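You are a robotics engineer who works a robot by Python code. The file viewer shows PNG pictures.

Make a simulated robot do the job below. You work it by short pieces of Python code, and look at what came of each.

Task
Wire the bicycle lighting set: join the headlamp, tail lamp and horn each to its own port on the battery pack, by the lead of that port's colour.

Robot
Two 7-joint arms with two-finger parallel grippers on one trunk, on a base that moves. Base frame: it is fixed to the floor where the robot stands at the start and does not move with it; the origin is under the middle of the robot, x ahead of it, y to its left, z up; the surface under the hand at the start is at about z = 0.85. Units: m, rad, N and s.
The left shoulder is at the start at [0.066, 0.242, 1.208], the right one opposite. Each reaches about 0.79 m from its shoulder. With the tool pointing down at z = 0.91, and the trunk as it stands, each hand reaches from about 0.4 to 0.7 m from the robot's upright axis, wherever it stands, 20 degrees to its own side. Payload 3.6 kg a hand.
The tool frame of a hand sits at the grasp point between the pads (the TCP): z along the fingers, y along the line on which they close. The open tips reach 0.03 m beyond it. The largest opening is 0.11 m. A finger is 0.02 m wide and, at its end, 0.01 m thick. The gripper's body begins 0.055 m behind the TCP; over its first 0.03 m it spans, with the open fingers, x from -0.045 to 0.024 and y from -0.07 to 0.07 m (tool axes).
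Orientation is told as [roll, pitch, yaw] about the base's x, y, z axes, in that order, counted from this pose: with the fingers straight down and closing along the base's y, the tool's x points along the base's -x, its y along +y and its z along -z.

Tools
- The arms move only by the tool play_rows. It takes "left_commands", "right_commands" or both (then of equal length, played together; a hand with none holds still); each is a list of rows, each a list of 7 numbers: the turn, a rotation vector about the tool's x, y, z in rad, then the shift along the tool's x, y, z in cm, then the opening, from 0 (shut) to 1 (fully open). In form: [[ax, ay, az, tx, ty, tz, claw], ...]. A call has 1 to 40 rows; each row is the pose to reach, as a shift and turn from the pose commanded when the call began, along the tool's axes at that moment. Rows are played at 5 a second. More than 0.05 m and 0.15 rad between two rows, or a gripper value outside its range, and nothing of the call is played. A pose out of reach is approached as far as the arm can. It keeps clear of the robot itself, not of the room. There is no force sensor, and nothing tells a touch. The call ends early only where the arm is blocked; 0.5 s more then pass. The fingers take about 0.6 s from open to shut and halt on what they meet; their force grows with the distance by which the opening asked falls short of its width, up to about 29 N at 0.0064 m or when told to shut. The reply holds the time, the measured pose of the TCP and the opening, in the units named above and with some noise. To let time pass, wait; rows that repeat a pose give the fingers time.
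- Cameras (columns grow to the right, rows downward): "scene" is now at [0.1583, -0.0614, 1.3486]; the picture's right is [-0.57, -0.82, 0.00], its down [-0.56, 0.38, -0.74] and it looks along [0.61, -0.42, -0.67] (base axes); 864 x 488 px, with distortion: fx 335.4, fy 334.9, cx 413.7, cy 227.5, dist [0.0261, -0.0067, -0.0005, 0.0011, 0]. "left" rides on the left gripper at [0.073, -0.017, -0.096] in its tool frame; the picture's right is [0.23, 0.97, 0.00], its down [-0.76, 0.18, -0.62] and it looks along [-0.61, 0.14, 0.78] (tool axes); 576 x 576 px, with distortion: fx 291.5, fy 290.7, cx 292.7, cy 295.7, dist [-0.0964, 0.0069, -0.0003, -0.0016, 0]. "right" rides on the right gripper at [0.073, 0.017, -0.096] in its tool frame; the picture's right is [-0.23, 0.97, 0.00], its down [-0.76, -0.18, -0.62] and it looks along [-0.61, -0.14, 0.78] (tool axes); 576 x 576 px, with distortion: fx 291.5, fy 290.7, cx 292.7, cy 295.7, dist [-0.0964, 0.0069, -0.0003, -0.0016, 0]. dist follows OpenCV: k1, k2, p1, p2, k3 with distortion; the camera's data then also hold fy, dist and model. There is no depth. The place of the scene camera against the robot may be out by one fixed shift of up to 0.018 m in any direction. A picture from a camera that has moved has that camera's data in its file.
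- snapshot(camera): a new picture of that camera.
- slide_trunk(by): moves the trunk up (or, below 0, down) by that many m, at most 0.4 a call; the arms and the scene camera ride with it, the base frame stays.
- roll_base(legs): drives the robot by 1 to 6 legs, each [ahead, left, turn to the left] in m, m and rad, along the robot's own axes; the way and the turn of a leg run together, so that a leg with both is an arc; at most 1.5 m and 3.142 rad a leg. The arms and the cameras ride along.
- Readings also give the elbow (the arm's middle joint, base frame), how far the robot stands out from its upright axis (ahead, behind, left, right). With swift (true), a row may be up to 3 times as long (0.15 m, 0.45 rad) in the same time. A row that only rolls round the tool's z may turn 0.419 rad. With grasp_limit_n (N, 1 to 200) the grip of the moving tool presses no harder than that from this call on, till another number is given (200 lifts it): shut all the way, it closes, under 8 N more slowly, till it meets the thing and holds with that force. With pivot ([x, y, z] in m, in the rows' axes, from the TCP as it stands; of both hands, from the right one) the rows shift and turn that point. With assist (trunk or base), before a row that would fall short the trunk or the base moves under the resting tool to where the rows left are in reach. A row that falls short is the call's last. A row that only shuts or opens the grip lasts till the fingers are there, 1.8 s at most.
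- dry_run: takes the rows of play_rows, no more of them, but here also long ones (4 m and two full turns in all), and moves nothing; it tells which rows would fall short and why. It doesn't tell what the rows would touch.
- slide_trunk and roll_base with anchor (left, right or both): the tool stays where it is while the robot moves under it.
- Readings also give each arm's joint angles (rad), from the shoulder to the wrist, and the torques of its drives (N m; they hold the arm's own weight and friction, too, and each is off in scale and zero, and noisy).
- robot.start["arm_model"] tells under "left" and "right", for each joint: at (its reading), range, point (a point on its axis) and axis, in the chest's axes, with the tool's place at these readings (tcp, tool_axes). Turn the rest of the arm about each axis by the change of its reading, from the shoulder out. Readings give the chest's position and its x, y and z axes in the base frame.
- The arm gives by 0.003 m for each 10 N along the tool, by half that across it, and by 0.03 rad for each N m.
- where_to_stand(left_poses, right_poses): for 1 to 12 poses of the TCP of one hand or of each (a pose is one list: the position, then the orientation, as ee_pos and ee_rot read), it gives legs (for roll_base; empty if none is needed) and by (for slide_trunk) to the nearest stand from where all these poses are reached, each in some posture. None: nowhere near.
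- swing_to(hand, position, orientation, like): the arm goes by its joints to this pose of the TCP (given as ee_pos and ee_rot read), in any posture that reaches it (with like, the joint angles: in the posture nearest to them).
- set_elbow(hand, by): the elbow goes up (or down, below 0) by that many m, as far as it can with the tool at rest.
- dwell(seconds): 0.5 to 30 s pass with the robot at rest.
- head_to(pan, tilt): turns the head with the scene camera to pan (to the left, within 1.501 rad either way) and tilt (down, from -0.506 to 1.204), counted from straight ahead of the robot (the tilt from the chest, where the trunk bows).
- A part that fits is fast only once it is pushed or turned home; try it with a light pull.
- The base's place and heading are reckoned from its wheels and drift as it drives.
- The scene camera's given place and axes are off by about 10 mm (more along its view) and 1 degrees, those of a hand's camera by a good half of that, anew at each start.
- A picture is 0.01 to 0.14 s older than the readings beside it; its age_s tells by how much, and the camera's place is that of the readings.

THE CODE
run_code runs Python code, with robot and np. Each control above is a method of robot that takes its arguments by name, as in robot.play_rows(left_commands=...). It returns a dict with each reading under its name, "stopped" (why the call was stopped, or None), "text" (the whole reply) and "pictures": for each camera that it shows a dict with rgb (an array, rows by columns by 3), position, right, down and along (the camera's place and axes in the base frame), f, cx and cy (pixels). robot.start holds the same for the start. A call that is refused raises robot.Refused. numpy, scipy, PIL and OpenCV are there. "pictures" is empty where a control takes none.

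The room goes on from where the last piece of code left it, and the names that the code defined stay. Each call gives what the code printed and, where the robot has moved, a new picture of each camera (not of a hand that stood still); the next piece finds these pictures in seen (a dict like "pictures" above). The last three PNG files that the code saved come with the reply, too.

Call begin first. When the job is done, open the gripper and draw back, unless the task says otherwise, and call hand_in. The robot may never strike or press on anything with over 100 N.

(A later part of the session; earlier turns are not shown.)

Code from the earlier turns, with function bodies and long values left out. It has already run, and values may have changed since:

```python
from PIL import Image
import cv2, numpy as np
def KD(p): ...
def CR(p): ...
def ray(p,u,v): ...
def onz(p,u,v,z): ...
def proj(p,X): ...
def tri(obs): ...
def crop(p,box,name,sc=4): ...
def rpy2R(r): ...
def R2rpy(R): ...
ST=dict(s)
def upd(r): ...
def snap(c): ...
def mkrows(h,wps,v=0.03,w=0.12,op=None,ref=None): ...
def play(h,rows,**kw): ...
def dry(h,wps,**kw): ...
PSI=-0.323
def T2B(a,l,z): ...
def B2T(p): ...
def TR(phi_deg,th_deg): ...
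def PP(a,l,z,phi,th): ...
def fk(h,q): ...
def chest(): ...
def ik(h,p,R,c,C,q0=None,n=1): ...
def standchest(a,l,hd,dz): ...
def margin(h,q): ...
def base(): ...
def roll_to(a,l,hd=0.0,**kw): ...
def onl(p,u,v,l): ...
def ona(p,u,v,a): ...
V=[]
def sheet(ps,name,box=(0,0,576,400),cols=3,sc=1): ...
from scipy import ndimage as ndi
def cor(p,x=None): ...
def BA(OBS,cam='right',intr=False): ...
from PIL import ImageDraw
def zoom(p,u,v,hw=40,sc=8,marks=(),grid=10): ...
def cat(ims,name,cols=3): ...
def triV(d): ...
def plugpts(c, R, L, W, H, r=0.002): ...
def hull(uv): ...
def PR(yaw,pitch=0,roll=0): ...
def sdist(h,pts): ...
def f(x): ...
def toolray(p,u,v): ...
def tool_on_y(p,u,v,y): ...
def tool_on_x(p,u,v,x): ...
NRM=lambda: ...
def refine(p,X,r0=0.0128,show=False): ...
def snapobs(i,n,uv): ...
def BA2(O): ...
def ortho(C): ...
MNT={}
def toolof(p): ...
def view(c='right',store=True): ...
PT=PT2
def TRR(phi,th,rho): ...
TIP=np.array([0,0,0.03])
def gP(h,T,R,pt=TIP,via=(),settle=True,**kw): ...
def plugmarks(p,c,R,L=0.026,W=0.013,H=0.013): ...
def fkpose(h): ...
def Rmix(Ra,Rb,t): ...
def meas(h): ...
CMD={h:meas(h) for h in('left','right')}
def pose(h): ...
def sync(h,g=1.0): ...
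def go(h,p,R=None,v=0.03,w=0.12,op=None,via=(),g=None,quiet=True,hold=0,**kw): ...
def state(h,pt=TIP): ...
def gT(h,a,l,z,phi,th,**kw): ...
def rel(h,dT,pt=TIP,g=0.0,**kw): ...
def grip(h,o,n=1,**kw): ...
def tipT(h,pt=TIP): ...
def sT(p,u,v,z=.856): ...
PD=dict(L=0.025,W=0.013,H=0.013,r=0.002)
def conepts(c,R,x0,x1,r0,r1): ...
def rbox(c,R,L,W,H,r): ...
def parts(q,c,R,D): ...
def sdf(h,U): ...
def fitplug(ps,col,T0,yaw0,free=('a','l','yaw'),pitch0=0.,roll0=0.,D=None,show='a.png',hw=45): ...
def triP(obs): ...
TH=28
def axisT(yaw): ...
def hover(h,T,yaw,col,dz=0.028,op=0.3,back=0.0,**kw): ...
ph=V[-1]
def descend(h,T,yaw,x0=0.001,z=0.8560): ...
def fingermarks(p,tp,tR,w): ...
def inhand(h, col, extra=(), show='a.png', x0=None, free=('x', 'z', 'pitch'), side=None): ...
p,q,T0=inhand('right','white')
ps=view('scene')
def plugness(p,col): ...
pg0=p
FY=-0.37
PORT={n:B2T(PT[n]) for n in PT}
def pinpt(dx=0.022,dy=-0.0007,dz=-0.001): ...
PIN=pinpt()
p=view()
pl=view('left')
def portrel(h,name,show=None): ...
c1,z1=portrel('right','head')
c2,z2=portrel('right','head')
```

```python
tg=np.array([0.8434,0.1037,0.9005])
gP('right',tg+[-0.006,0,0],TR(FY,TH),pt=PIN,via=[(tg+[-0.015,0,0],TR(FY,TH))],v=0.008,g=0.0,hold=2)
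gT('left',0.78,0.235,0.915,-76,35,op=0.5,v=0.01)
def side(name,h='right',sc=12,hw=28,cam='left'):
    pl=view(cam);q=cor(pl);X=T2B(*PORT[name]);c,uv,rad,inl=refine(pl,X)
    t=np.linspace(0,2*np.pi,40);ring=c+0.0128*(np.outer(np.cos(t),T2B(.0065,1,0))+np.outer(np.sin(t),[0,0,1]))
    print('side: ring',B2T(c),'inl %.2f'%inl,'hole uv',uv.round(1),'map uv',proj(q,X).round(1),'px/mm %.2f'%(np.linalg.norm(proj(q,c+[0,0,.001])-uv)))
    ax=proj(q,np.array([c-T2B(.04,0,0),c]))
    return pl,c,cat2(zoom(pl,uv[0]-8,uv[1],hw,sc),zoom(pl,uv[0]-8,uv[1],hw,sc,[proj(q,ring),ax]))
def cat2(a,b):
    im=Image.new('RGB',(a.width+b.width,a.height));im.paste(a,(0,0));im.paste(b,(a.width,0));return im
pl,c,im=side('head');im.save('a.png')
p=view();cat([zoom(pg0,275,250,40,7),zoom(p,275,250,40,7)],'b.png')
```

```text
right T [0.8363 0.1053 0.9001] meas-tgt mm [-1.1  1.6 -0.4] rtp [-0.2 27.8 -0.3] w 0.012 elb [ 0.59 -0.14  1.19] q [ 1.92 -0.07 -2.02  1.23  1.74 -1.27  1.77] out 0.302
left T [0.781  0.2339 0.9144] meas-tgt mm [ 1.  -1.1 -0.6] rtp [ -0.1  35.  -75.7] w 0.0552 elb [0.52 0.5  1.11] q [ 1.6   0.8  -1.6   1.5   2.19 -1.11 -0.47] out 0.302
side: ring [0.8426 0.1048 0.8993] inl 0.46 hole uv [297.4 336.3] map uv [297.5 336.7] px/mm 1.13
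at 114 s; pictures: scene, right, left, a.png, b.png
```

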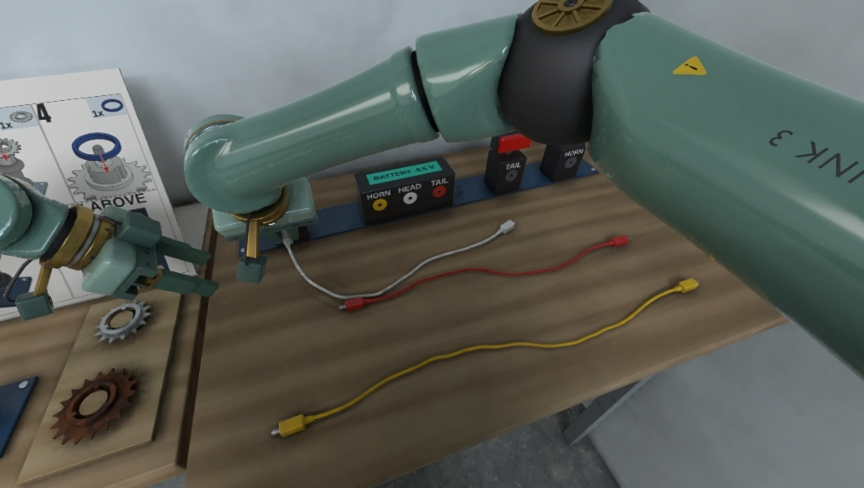

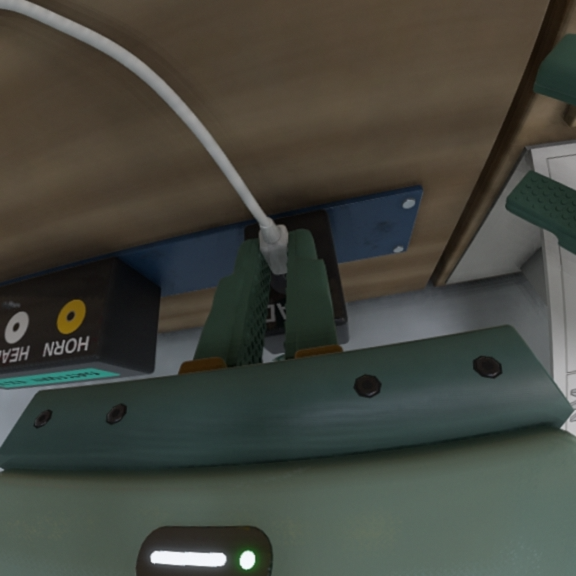

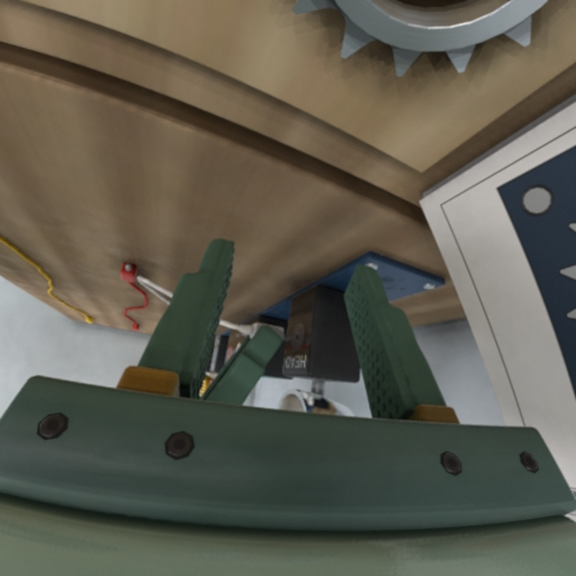

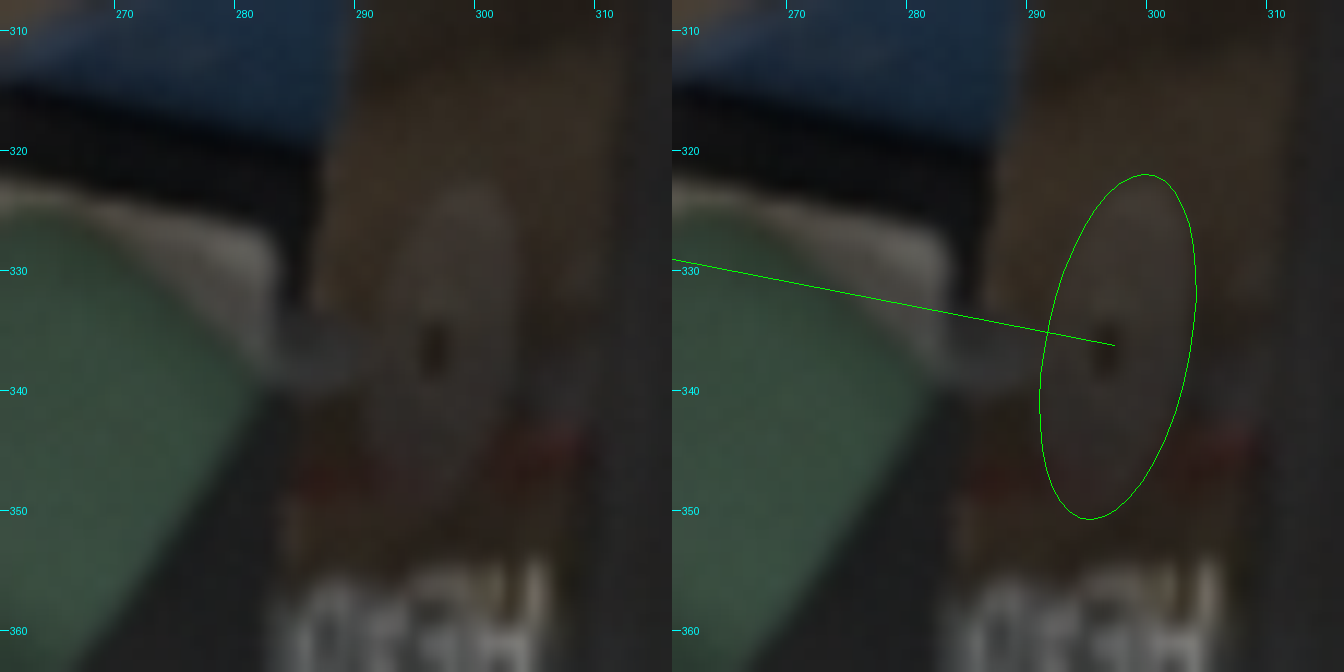

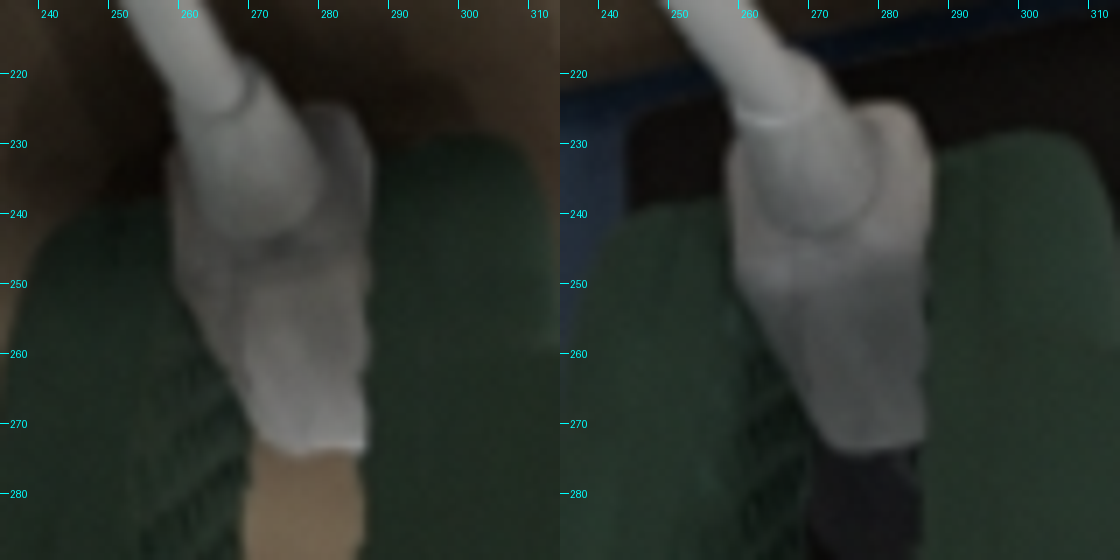

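```python
def enh(p,g=2.2):
    q=dict(p);q['rgb']=np.clip(p['rgb'].astype(float)*g,0,255).astype(np.uint8);return q
def sideov(pl,hole_uv,name,gap,dz=0,dl=0,pitch=0,hw=22,sc=14,g=2.2):
    q=cor(pl);c=T2B(*onl(q,*hole_uv,PORT[name][1]));R=PR(PSI+np.radians(FY),np.radians(pitch))
    cen=c+T2B(-gap,dl,dz)-R@[0.022,0,0]
    t=np.linspace(0,2*np.pi,40);ring=c+0.0128*(np.outer(np.cos(t),T2B(.0065,1,0))+np.outer(np.sin(t),[0,0,1]))
    return zoom(enh(pl,g),hole_uv[0]-14,hole_uv[1]-3,hw,sc,parts(q,cen,R,PD)+[proj(q,ring)])
cat([zoom(enh(pl),296.5-14,336.5-3,22,14),sideov(pl,(296.5,336.5),'head',0.006),sideov(pl,(296.5,336.5),'head',0.006,dz=0.0015)],'a.png')
```

```text
at 114 s; pictures: a.png
```

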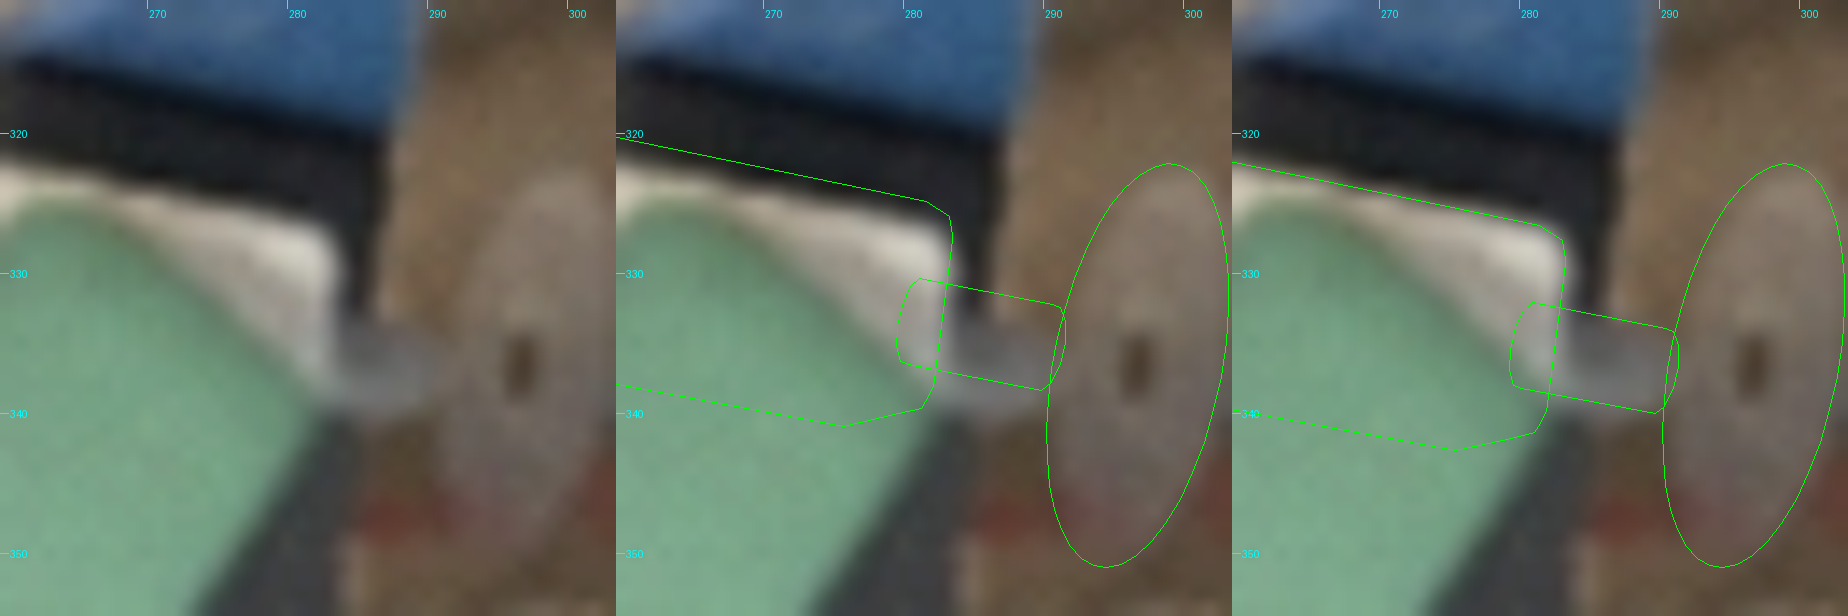

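```python
def rectify(p,c,hw=0.034,res=0.0002,zr=(-0.045,0.034)):
    q=cor(p);ys=np.arange(-hw,hw,res);zs=np.arange(zr[1],zr[0],-res);Y,Z=np.meshgrid(-ys,zs)
    P=c+Y[...,None]*T2B(.0065,1,0)+Z[...,None]*np.array([0,0,1.]);uv=proj(q,P.reshape(-1,3)).reshape(*Y.shape,2).astype(np.float32)
    return cv2.remap(p['rgb'],uv[...,0],uv[...,1],cv2.INTER_CUBIC)
def texof(p,name):
    c,uv,rad,inl=refine(p,T2B(*PORT[name]));print('tex',name,B2T(c),rad,inl);return rectify(p,c)
TEX={'head':texof(ph,'head')}
c0=T2B(*PORT['head']);cur=rectify(p,c0)
def gridim(a,g=2.0,sc=2):
    im=Image.fromarray(np.clip(a*g,0,255).astype(np.uint8)).resize((a.shape[1]*sc,a.shape[0]*sc));d=ImageDraw.Draw(im)
    for k in range(-3,4):
        X=(170+k*50)*sc;d.line([X,0,X,im.height],fill=(0,255,0) if k==0 else (0,110,110))
    for k in range(-3,5):
        Y=(170+k*50)*sc;d.line([0,Y,im.width,Y],fill=(0,255,0) if k==0 else (0,110,110))
    return im
cat([gridim(TEX['head']),gridim(cur)],'a.png')
print('pin by this picture',B2T(p['tp']+p['tR']@PIN),'port map',PORT['head'])
print('yellow',B2T(refine(p,PT['yellow'])[0])-PORT['yellow'],'white',B2T(refine(p,PT['white'])[0])-PORT['white'])
```

```text
tex head [0.8426 0.1037 0.8988] 0.01253899306346209 1.0
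pin by this picture [0.8352 0.1051 0.8996] port map [0.8426 0.1051 0.8996]
yellow [-0.     -0.0034 -0.0025] white [-0.     -0.0038 -0.0025]
at 114 s; pictures: a.png
```

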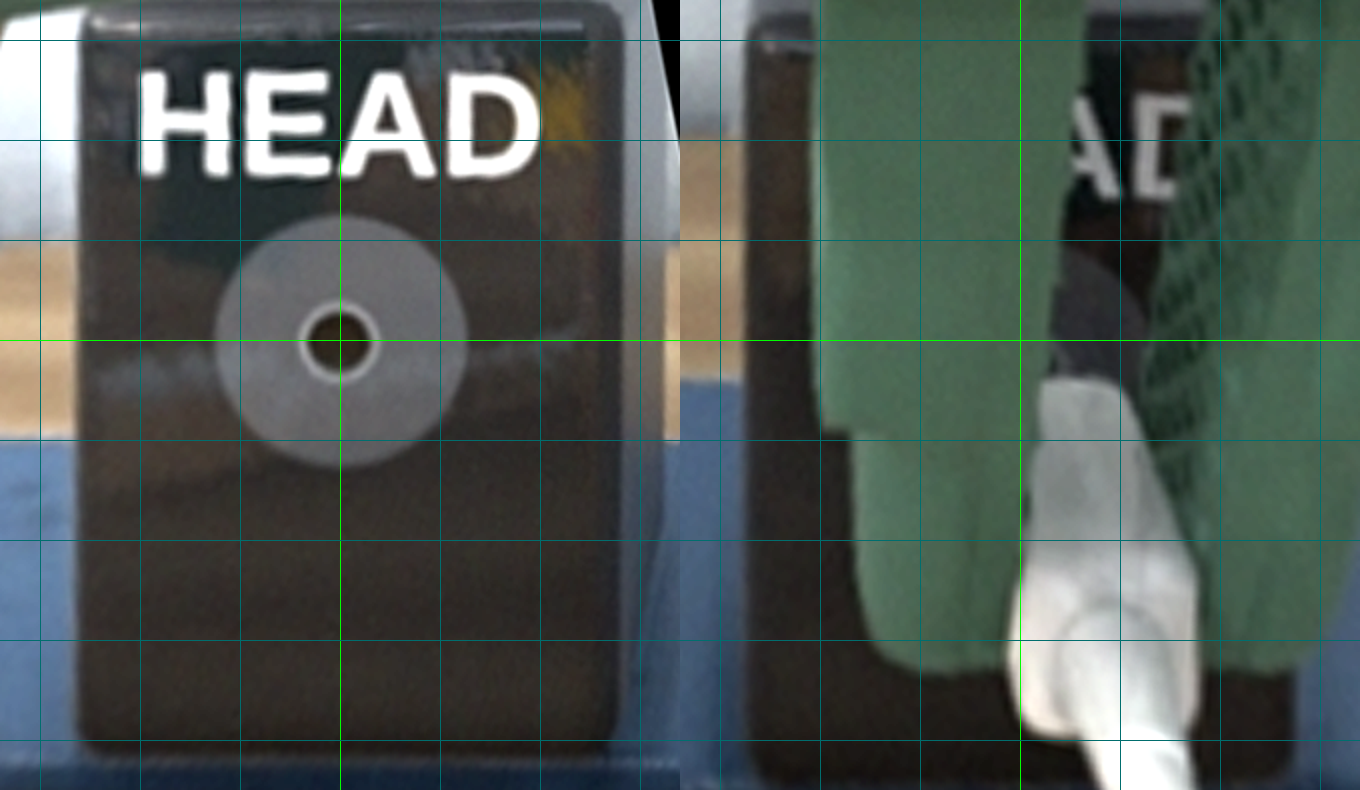

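```python
rel('right',(0.003,0,-0.0018),pt=PIN,v=0.002,hold=2)
pl=view('left');p=view()
cat([zoom(enh(pl),296.5-14,336.5-3,22,14),sideov(pl,(296.5,336.5),'head',0.003)],'a.png')
def facefit(p,name,gapguess):
    # rectify on the plane that lies gapguess before the pin, centred on the pin's axis
    c=p['tp']+p['tR']@PIN+T2B(gapguess,0,0);cur=rectify(p,c);return cur
cat([gridim(TEX['head']),gridim(facefit(p,'head',0.0027))],'b.png')
```

```text
right T [0.8397 0.105  0.899 ] meas-tgt mm [-0.7  1.3  0.3] rtp [-0.2 27.7 -0.2] w 0.012 elb [ 0.58 -0.14  1.19] q [ 1.91 -0.07 -2.02  1.22  1.74 -1.26  1.75] out 0.302
at 115 s; pictures: scene, a.png, b.png
```

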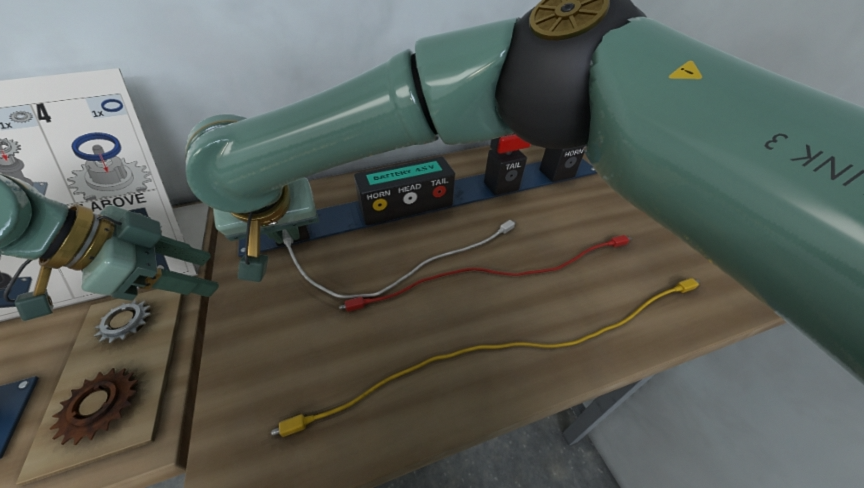

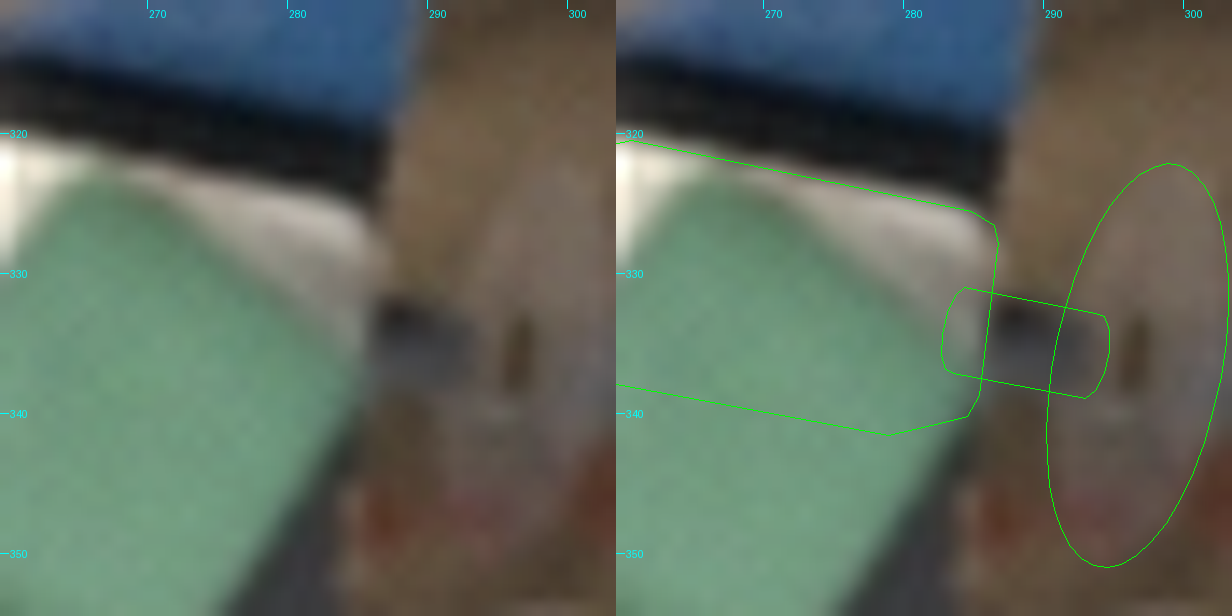

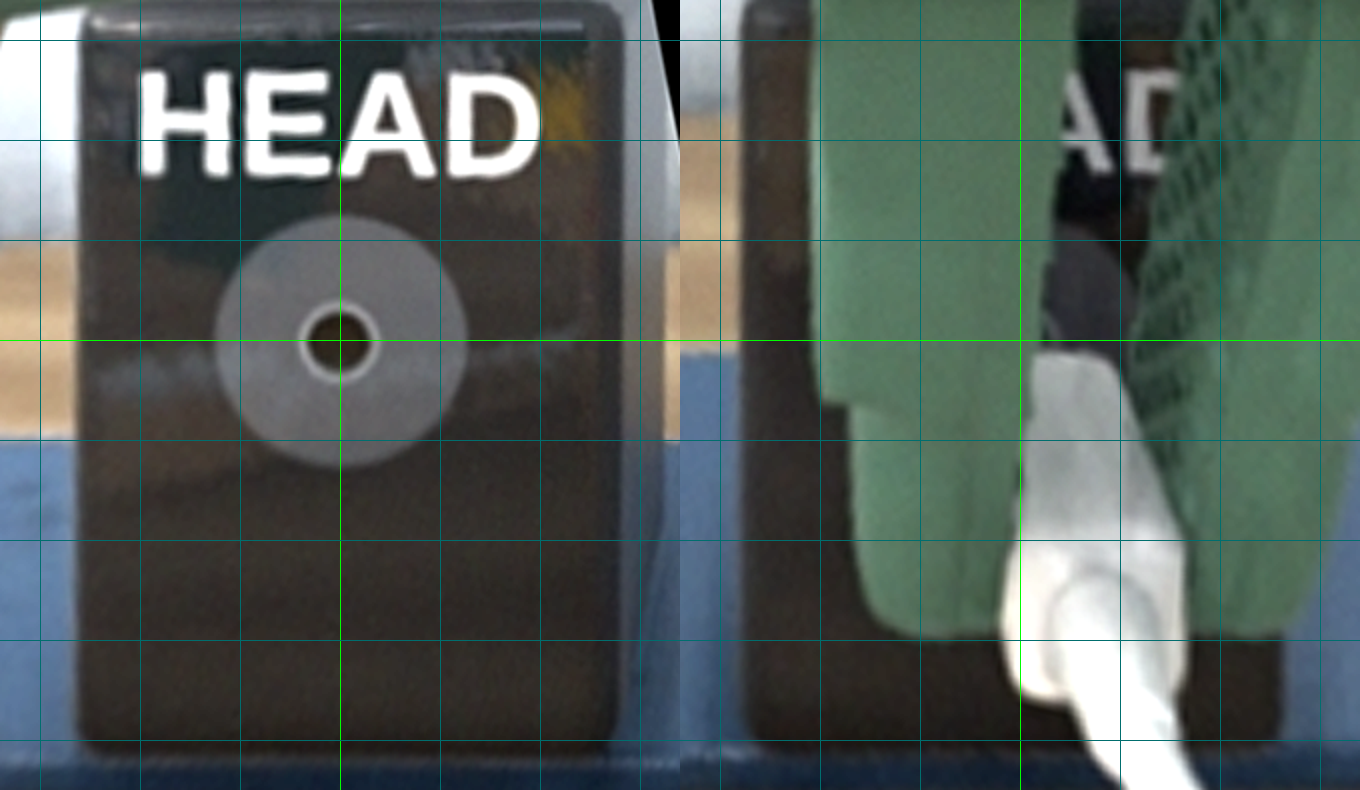

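```python
def track(p0,p1,box):
    u0,v0,u1,v1=box;g0=cv2.cvtColor(p0['rgb'],cv2.COLOR_RGB2GRAY).astype(np.float32);g1=cv2.cvtColor(p1['rgb'],cv2.COLOR_RGB2GRAY).astype(np.float32)
    k=5;m=18;T=cv2.resize(g0[v0:v1,u0:u1],None,fx=k,fy=k,interpolation=cv2.INTER_CUBIC);I=cv2.resize(g1[v0-m:v1+m,u0-m:u1+m],None,fx=k,fy=k,interpolation=cv2.INTER_CUBIC)
    r=cv2.matchTemplate(I,T,cv2.TM_CCOEFF_NORMED);_,sc,_,loc=cv2.minMaxLoc(r);return np.array(loc)/k-m,round(sc,2)
def force(h):
    q=np.array(ST[h+'_joint angles']);p,R,pts=fk(h,q);c,C=chest();J=[]
    for i in range(7):
        d=np.zeros(7);d[i]=1e-4;J.append(B2T(C@(fk(h,q+d)[0]-p)/1e-4))
    return np.array(J),np.array(ST[h+'_joint torques'])
pl0=pl;pr0=p;J,t0_=force('right');ims=[]
def push(d,dl=0,dz=0,box=(250,335,275,360),huv=(296.5,336.5),h='right',cam='left'):
    global pl,p
    rel(h,(d,dl-0.0065*d,dz),pt=PIN,v=0.001,hold=2)
    pl=view(cam);p=view(h);J,t=force(h)
    print('   finger shift px',track(pl0,pl,box),'plug in hand px',track(pr0,p,(262,222,287,250)),'F est',np.linalg.lstsq(J[:6],(t-t0_)[:6],rcond=None)[0].round(1))
    ims.append(zoom(enh(pl),huv[0]-12,huv[1]-3,22,12))
push(0.003,dl=0.0004);push(0.003);push(0.003)
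cat(ims,'a.png')
```

```text
right T [0.8433 0.1038 0.8986] meas-tgt mm [-0.1 -0.3 -0.1] rtp [-0.2 27.9 -0.3] w 0.012 elb [ 0.59 -0.14  1.19] q [ 1.9  -0.07 -2.01  1.2   1.74 -1.26  1.74] out 0.302
   finger shift px (array([4.4, 0.2]), 0.97) plug in hand px (array([0., 0.]), 1.0) F est [ 2.6  2.1 -3.9]
right T [0.845  0.1047 0.8986] meas-tgt mm [-1.4  0.7 -0.1] rtp [-0.3 27.7 -0.4] w 0.012 elb [ 0.58 -0.13  1.18] q [ 1.9  -0.08 -2.01  1.18  1.74 -1.27  1.73] out 0.302
   finger shift px (array([7.2, 1. ]), 0.97) plug in hand px (array([0., 0.]), 1.0) F est [ 3.5  2.7 -2.3]
right T [0.8466 0.1048 0.8981] meas-tgt mm [-2.8  0.7 -0.6] rtp [-0.3 27.5 -0.3] w 0.012 elb [ 0.59 -0.14  1.18] q [ 1.89 -0.08 -2.01  1.16  1.75 -1.27  1.71] out 0.302
   finger shift px (array([9.2, 1. ]), 0.95) plug in hand px (array([0., 0.]), 1.0) F est [ 6.6  2.7 -1.6]
at 119 s; pictures: scene, right, a.png
```

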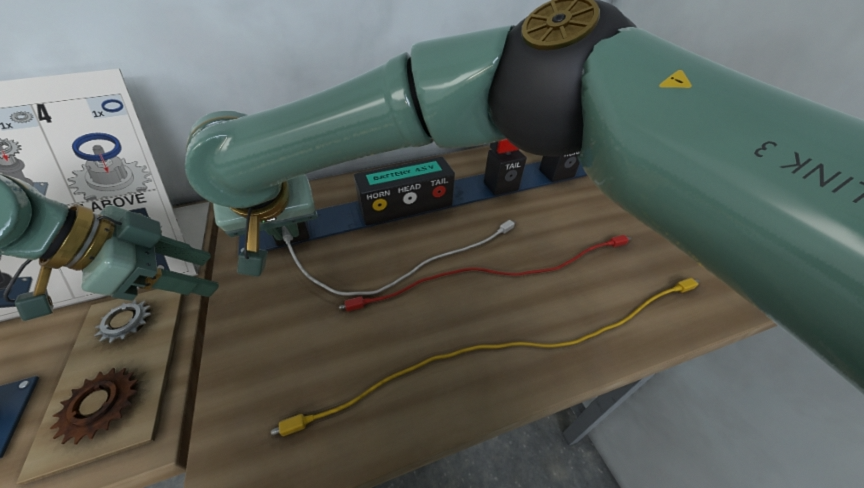

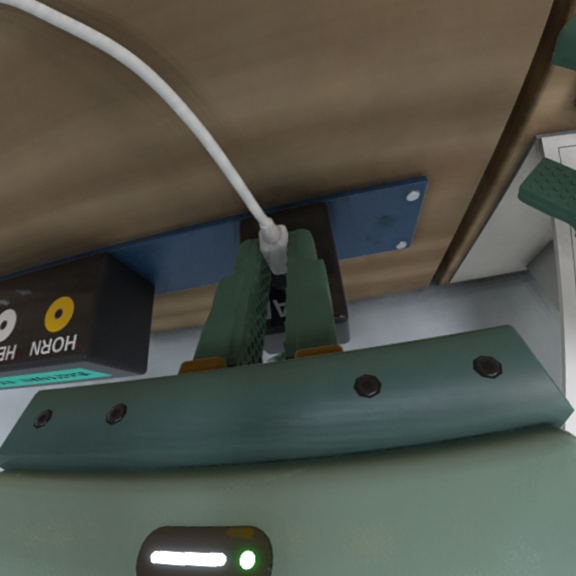

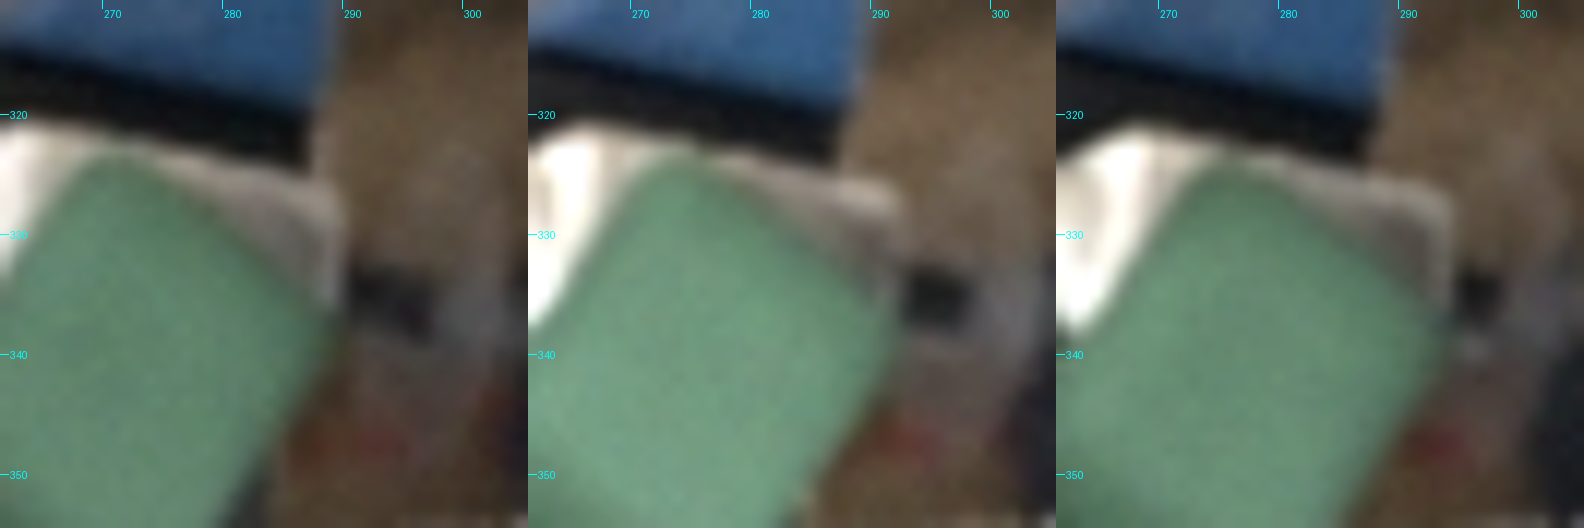

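```python
ims=[]
push(0.0025);push(0.0025);push(0.002)
cat(ims,'a.png')
```

```text
right T [0.8477 0.1046 0.8982] meas-tgt mm [-4.2  0.5 -0.5] rtp [-0.3 27.3 -0.3] w 0.012 elb [ 0.59 -0.13  1.18] q [ 1.89 -0.08 -2.    1.15  1.75 -1.27  1.7 ] out 0.302
   finger shift px (array([11. ,  0.8]), 0.91) plug in hand px (array([0., 0.]), 0.99) F est [10.   2.2 -1.5]
right T [0.8511 0.1043 0.8975] meas-tgt mm [-3.3  0.3 -1.2] rtp [-0.3 27.3 -0.2] w 0.012 elb [ 0.59 -0.13  1.18] q [ 1.88 -0.09 -2.    1.14  1.75 -1.27  1.69] out 0.302
   finger shift px (array([14.2,  1.8]), 0.85) plug in hand px (array([0., 0.]), 0.99) F est [ 7.9  1.1 -0.2]
right T [0.8525 0.1043 0.8984] meas-tgt mm [-3.9  0.3 -0.3] rtp [-0.3 27.3 -0.2] w 0.012 elb [ 0.59 -0.13  1.18] q [ 1.88 -0.09 -2.    1.13  1.76 -1.27  1.68] out 0.302
   finger shift px (array([16. ,  2.2]), 0.83) plug in hand px (array([0., 0.]), 0.99) F est [10.4  2.1 -1.5]
at 122 s; pictures: scene, right, a.png
```

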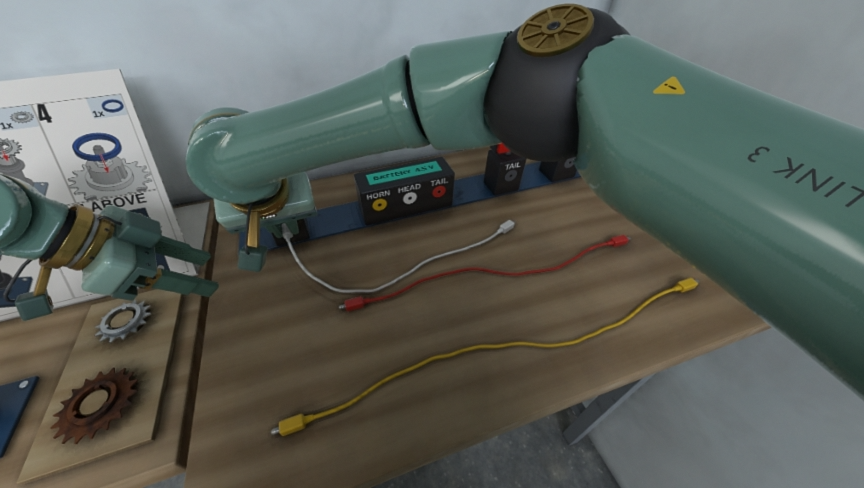

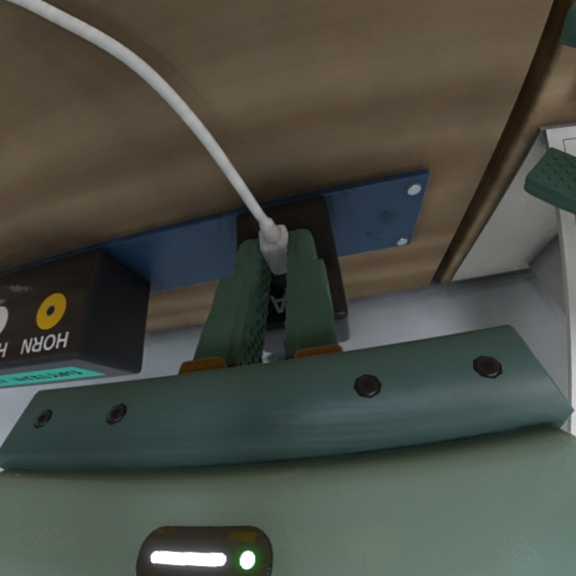

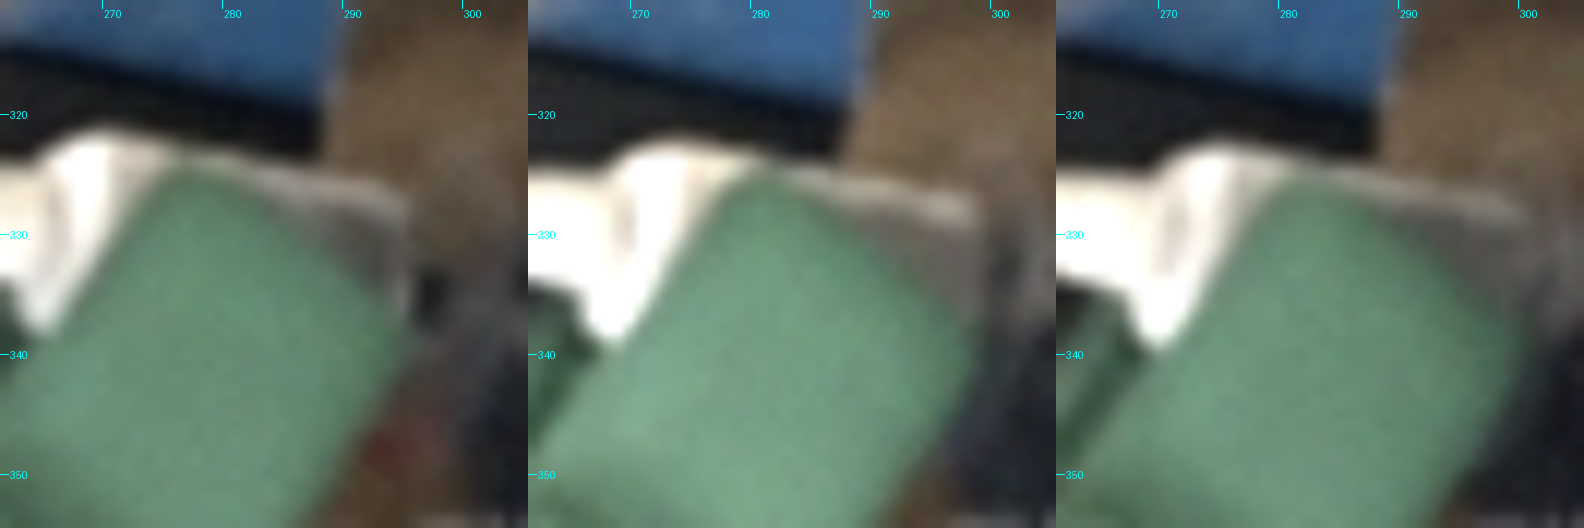

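```python
ims=[]
push(0.0015);push(0.0015)
cat(ims,'a.png')
```

```text
right T [0.8525 0.1044 0.8984] meas-tgt mm [-5.4  0.4 -0.3] rtp [-0.3 27.3 -0.2] w 0.012 elb [ 0.59 -0.13  1.18] q [ 1.88 -0.09 -2.    1.12  1.76 -1.27  1.68] out 0.302
   finger shift px (array([16.2,  2. ]), 0.84) plug in hand px (array([0., 0.]), 0.99) F est [12.2  3.  -2. ]
right T [0.8524 0.105  0.8982] meas-tgt mm [-7.   1.  -0.5] rtp [-0.3 27.1 -0.2] w 0.012 elb [ 0.58 -0.13  1.18] q [ 1.88 -0.09 -2.    1.11  1.76 -1.28  1.67] out 0.302
   finger shift px (array([17.2,  1.6]), 0.83) plug in hand px (array([0., 0.]), 0.99) F est [17.3  3.9 -2.9]
at 124 s; pictures: scene, a.png
```

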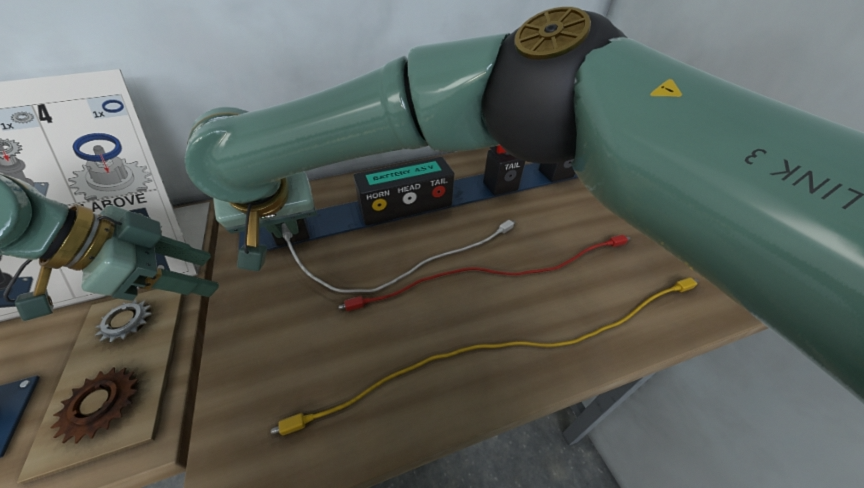

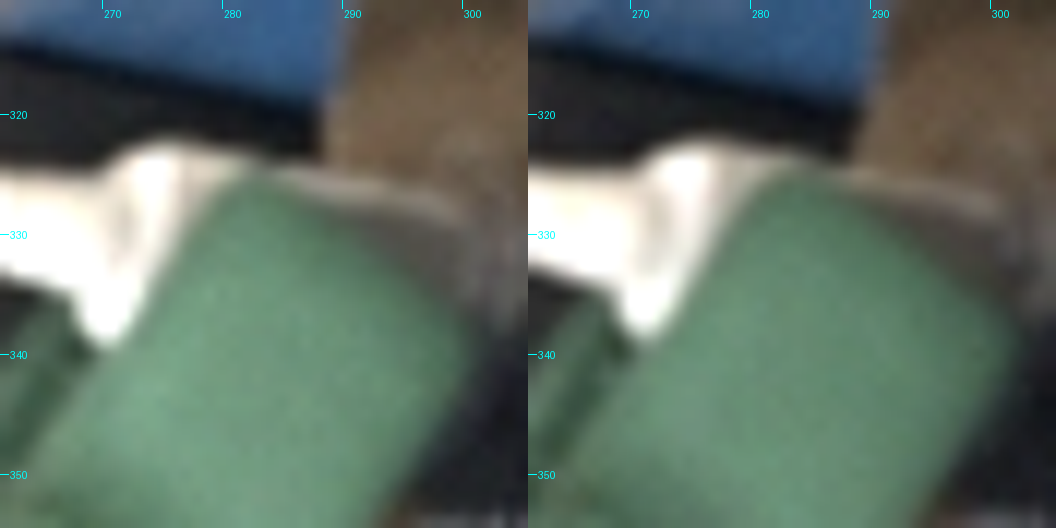

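```python
ims=[]
push(-0.006);push(-0.0017)
push(0.0025)
grip('right',0.28)
gP('right',tipT('right')+[-0.03,0,0.045],TR(FY,TH),via=[(tipT('right')+[-0.006,0,0.012],TR(FY,TH))],v=0.01)
pl=view('left');ims.append(zoom(enh(pl),296.5-12,336.5-3,22,12))
cat(ims,'a.png',4)
p=view();ps=view('scene')
```

```text
right T [0.8527 0.1048 0.8986] meas-tgt mm [-0.7  0.7 -0.1] rtp [-0.  28.  -0.3] w 0.012 elb [ 0.59 -0.13  1.18] q [ 1.88 -0.08 -2.    1.15  1.74 -1.26  1.7 ] out 0.302
   finger shift px (array([15.,  2.]), 0.89) plug in hand px (array([0., 0.]), 0.99) F est [ 1.3  0.4 -1.3]
right T [0.8527 0.1043 0.8985] meas-tgt mm [ 1.   0.2 -0.2] rtp [ 0.  28.  -0.3] w 0.012 elb [ 0.59 -0.13  1.18] q [ 1.89 -0.08 -2.    1.15  1.73 -1.26  1.7 ] out 0.302
   finger shift px (array([14.8,  2.2]), 0.87) plug in hand px (array([0., 0.]), 0.99) F est [-2.1  1.  -1.5]
right T [0.8522 0.1043 0.8985] meas-tgt mm [-2.   0.3 -0.2] rtp [ 0.  27.9 -0.3] w 0.012 elb [ 0.59 -0.13  1.18] q [ 1.88 -0.08 -2.    1.14  1.74 -1.26  1.7 ] out 0.302
   finger shift px (array([15.4,  2.2]), 0.86) plug in hand px (array([0., 0.]), 0.99) F est [ 2.4  1.  -2.3]
width 0.0309
right T [0.8022 0.1051 0.9445] meas-tgt mm [-0.1  0.3 -0.2] rtp [ 0.  27.9 -0.3] w 0.0309 elb [ 0.58 -0.14  1.22] q [ 2.02 -0.04 -1.99  1.32  1.82 -1.32  1.8 ] out 0.302
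at 130 s; pictures: scene, right
```

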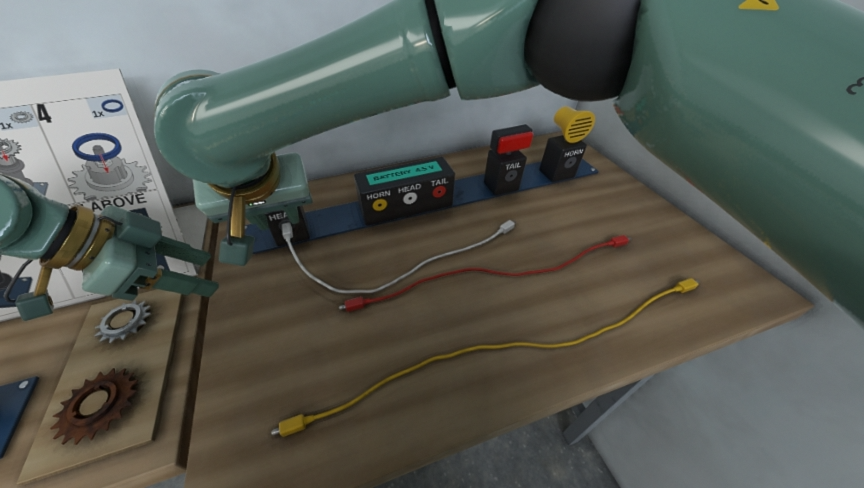

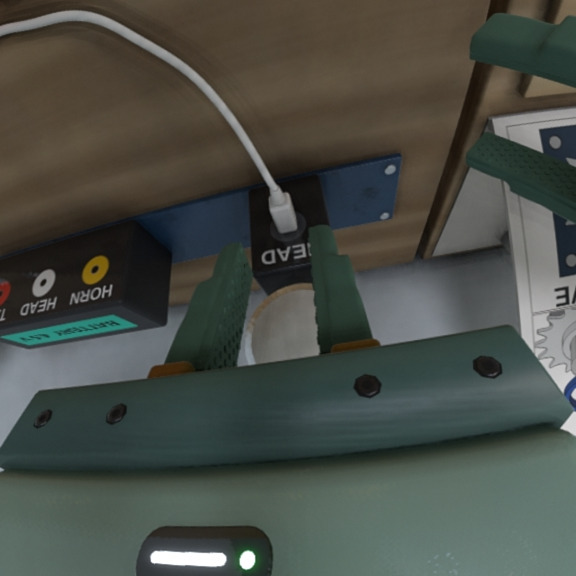

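```python
cat([zoom(enh(pl,1.8),285,333,26,10),sideov(pl,(297,336.5),'head',-0.009,hw=26,sc=10,g=1.8)],'b.png')
print('wR',sT(ps,507,227))
gP('right',(0.745,-0.20,0.97),TR(-60,20),via=[((0.76,0.08,0.99),TR(0,25))],op=0.3)
p=view()
```

```text
wR [ 0.7591 -0.2587  0.856 ]
right T [ 0.7427 -0.2015  0.9689] meas-tgt mm [-2.3 -1.5 -1.1] rtp [  0.2  19.8 -60.2] w 0.033 elb [ 0.52 -0.33  1.28] q [ 2.33  0.56 -2.3   1.75  2.13 -1.54  2.52] out 0.466
at 133 s; pictures: scene, right, b.png
```

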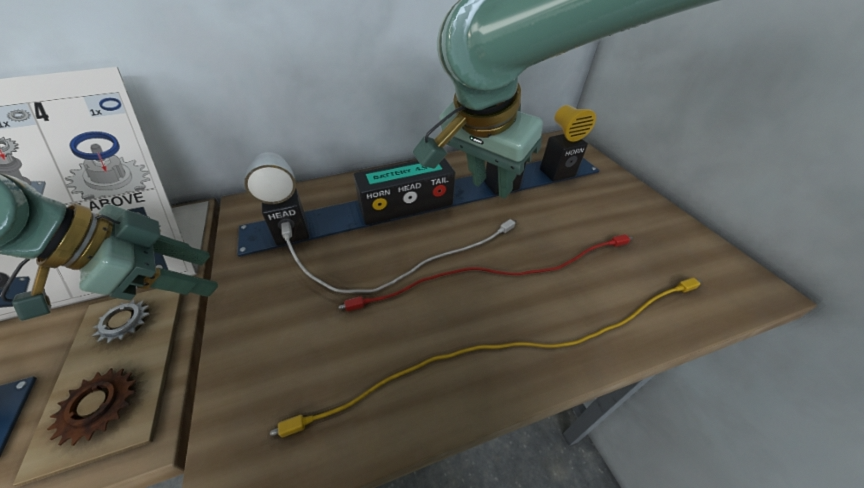

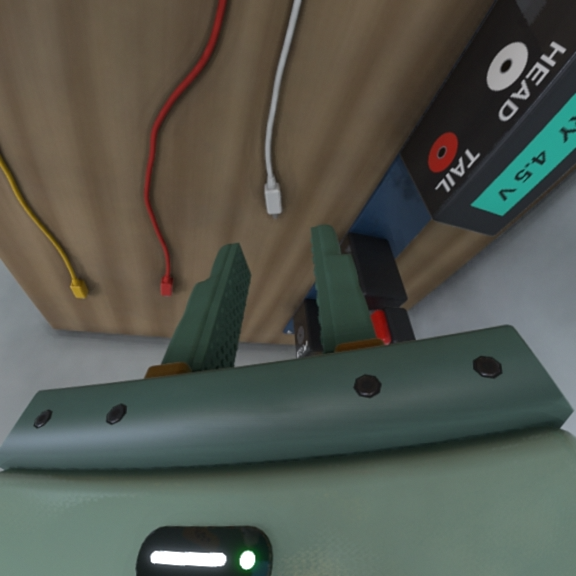

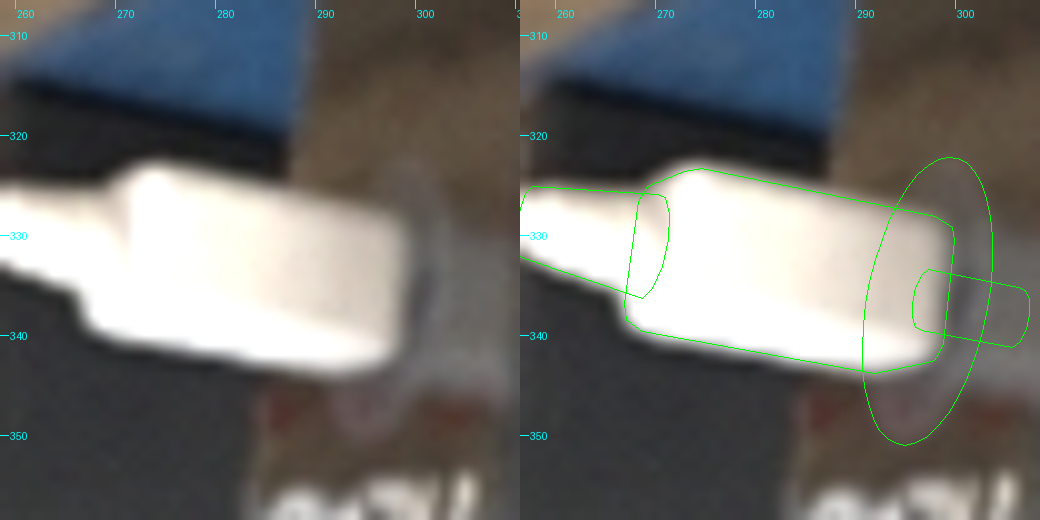

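```python
o=fitplug([p],'white',B2T(onz(cor(p),273,197,.8565)),-68,show='b.png')
r=upd(robot.set_elbow(hand='right',by=-0.06));sync('right');print(B2T(ST['right_elbow']),ST['right_joint angles'])
Rg=TR(o[1],TH)
dry('right',[(T2B(*o[0])+[0,0,.03]-Rg@TIP,Rg),(T2B(*o[0])-Rg@TIP,Rg)])
Tp,yp,Tc=hover('right',o[0],o[1],'white',v=0.02)
```

```text
white T [ 0.7573 -0.2584  0.8565] yaw,pitch,roll [-67.2   0.    0. ] {} rms 0.286
[ 0.5232 -0.3581  1.2263] [2.072, 0.677, -1.939, 1.744, 2.079, -1.869, 2.665]
every row is in reach
right T [ 0.7598 -0.2554  0.8868] meas-tgt mm [2.5 3.  2.3] rtp [  0.1  28.  -67.1] w 0.033 elb [ 0.53 -0.36  1.18] q [ 1.92  0.68 -2.03  1.67  1.8  -1.78  2.74] out 0.495
white T [ 0.758  -0.2558  0.8565] yaw,pitch,roll [-69.1   0.    0. ] {} rms 0.216
  in cmd frame [ 0.7576 -0.2564  0.8558] dz of picture pose vs cmd 0.0007
at 136 s; pictures: scene, right, b.png, a.png
```

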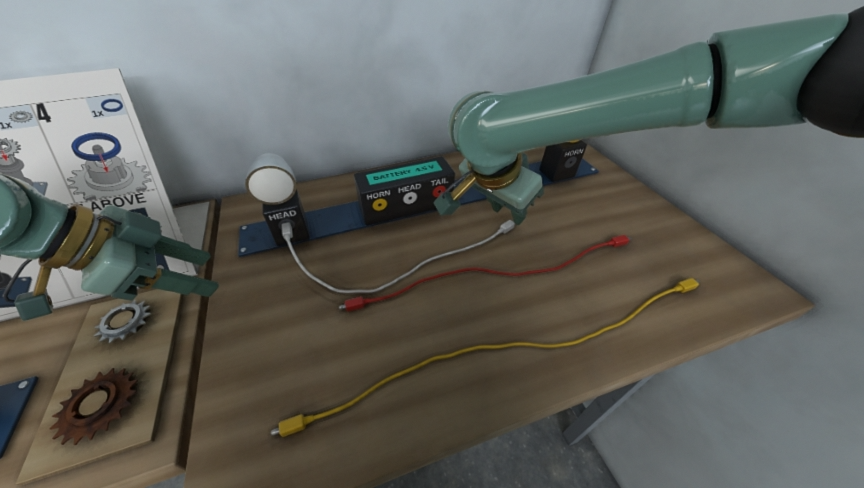

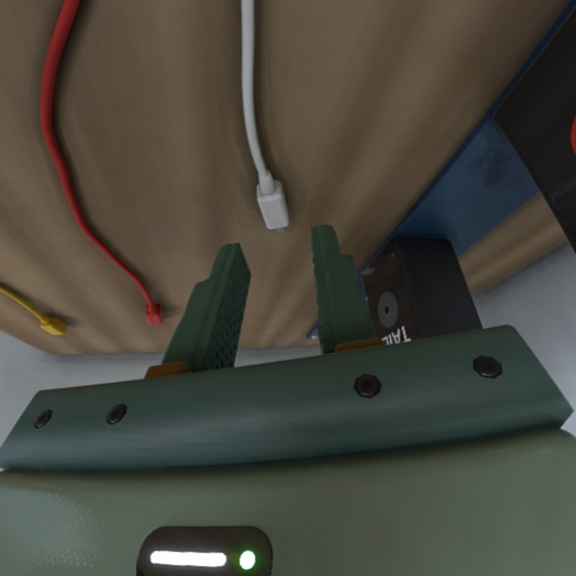

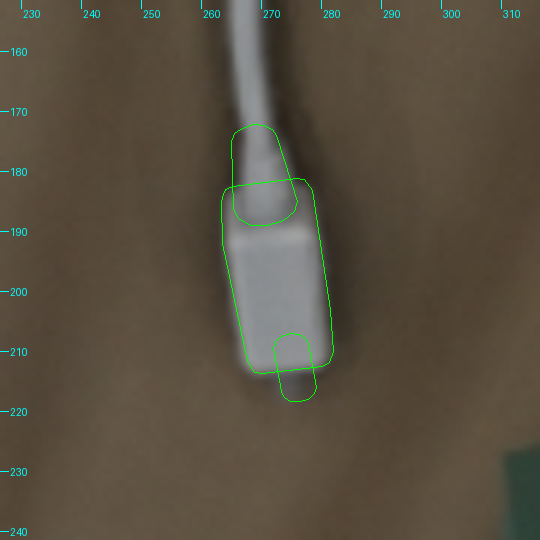

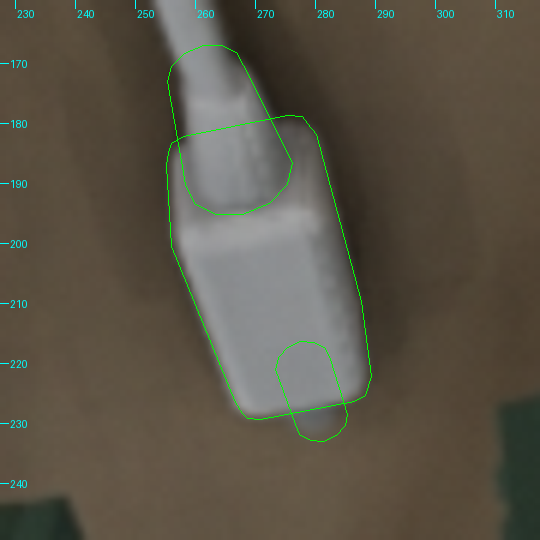

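```python
def check_in(h,col,show='a.png',free=('a','l')):
    p,q,T0=inhand(h,col);T0=np.array([0.699,-0.0005,0.9000]);o=fitplug([q],col,T0,0,free=free,show=show);return p,o
descend('right',(0.7576,-0.2567,.8565),-68.5,x0=0.0005,z=0.8555)
p,o=check_in('right','white',free=('a','l','yaw'))
```

```text
right T [ 0.7592 -0.2576  0.8557] meas-tgt mm [ 1.4 -0.5  0.2] rtp [ -0.1  28.  -68.4] w 0.033 elb [ 0.54 -0.35  1.16] q [ 1.85  0.66 -2.04  1.62  1.75 -1.74  2.76] out 0.49
white T [ 0.699  -0.0005  0.9   ] yaw,pitch,roll [-1.5  0.   0. ] {} rms 0.170
at 138 s; pictures: scene, right, a.png
```

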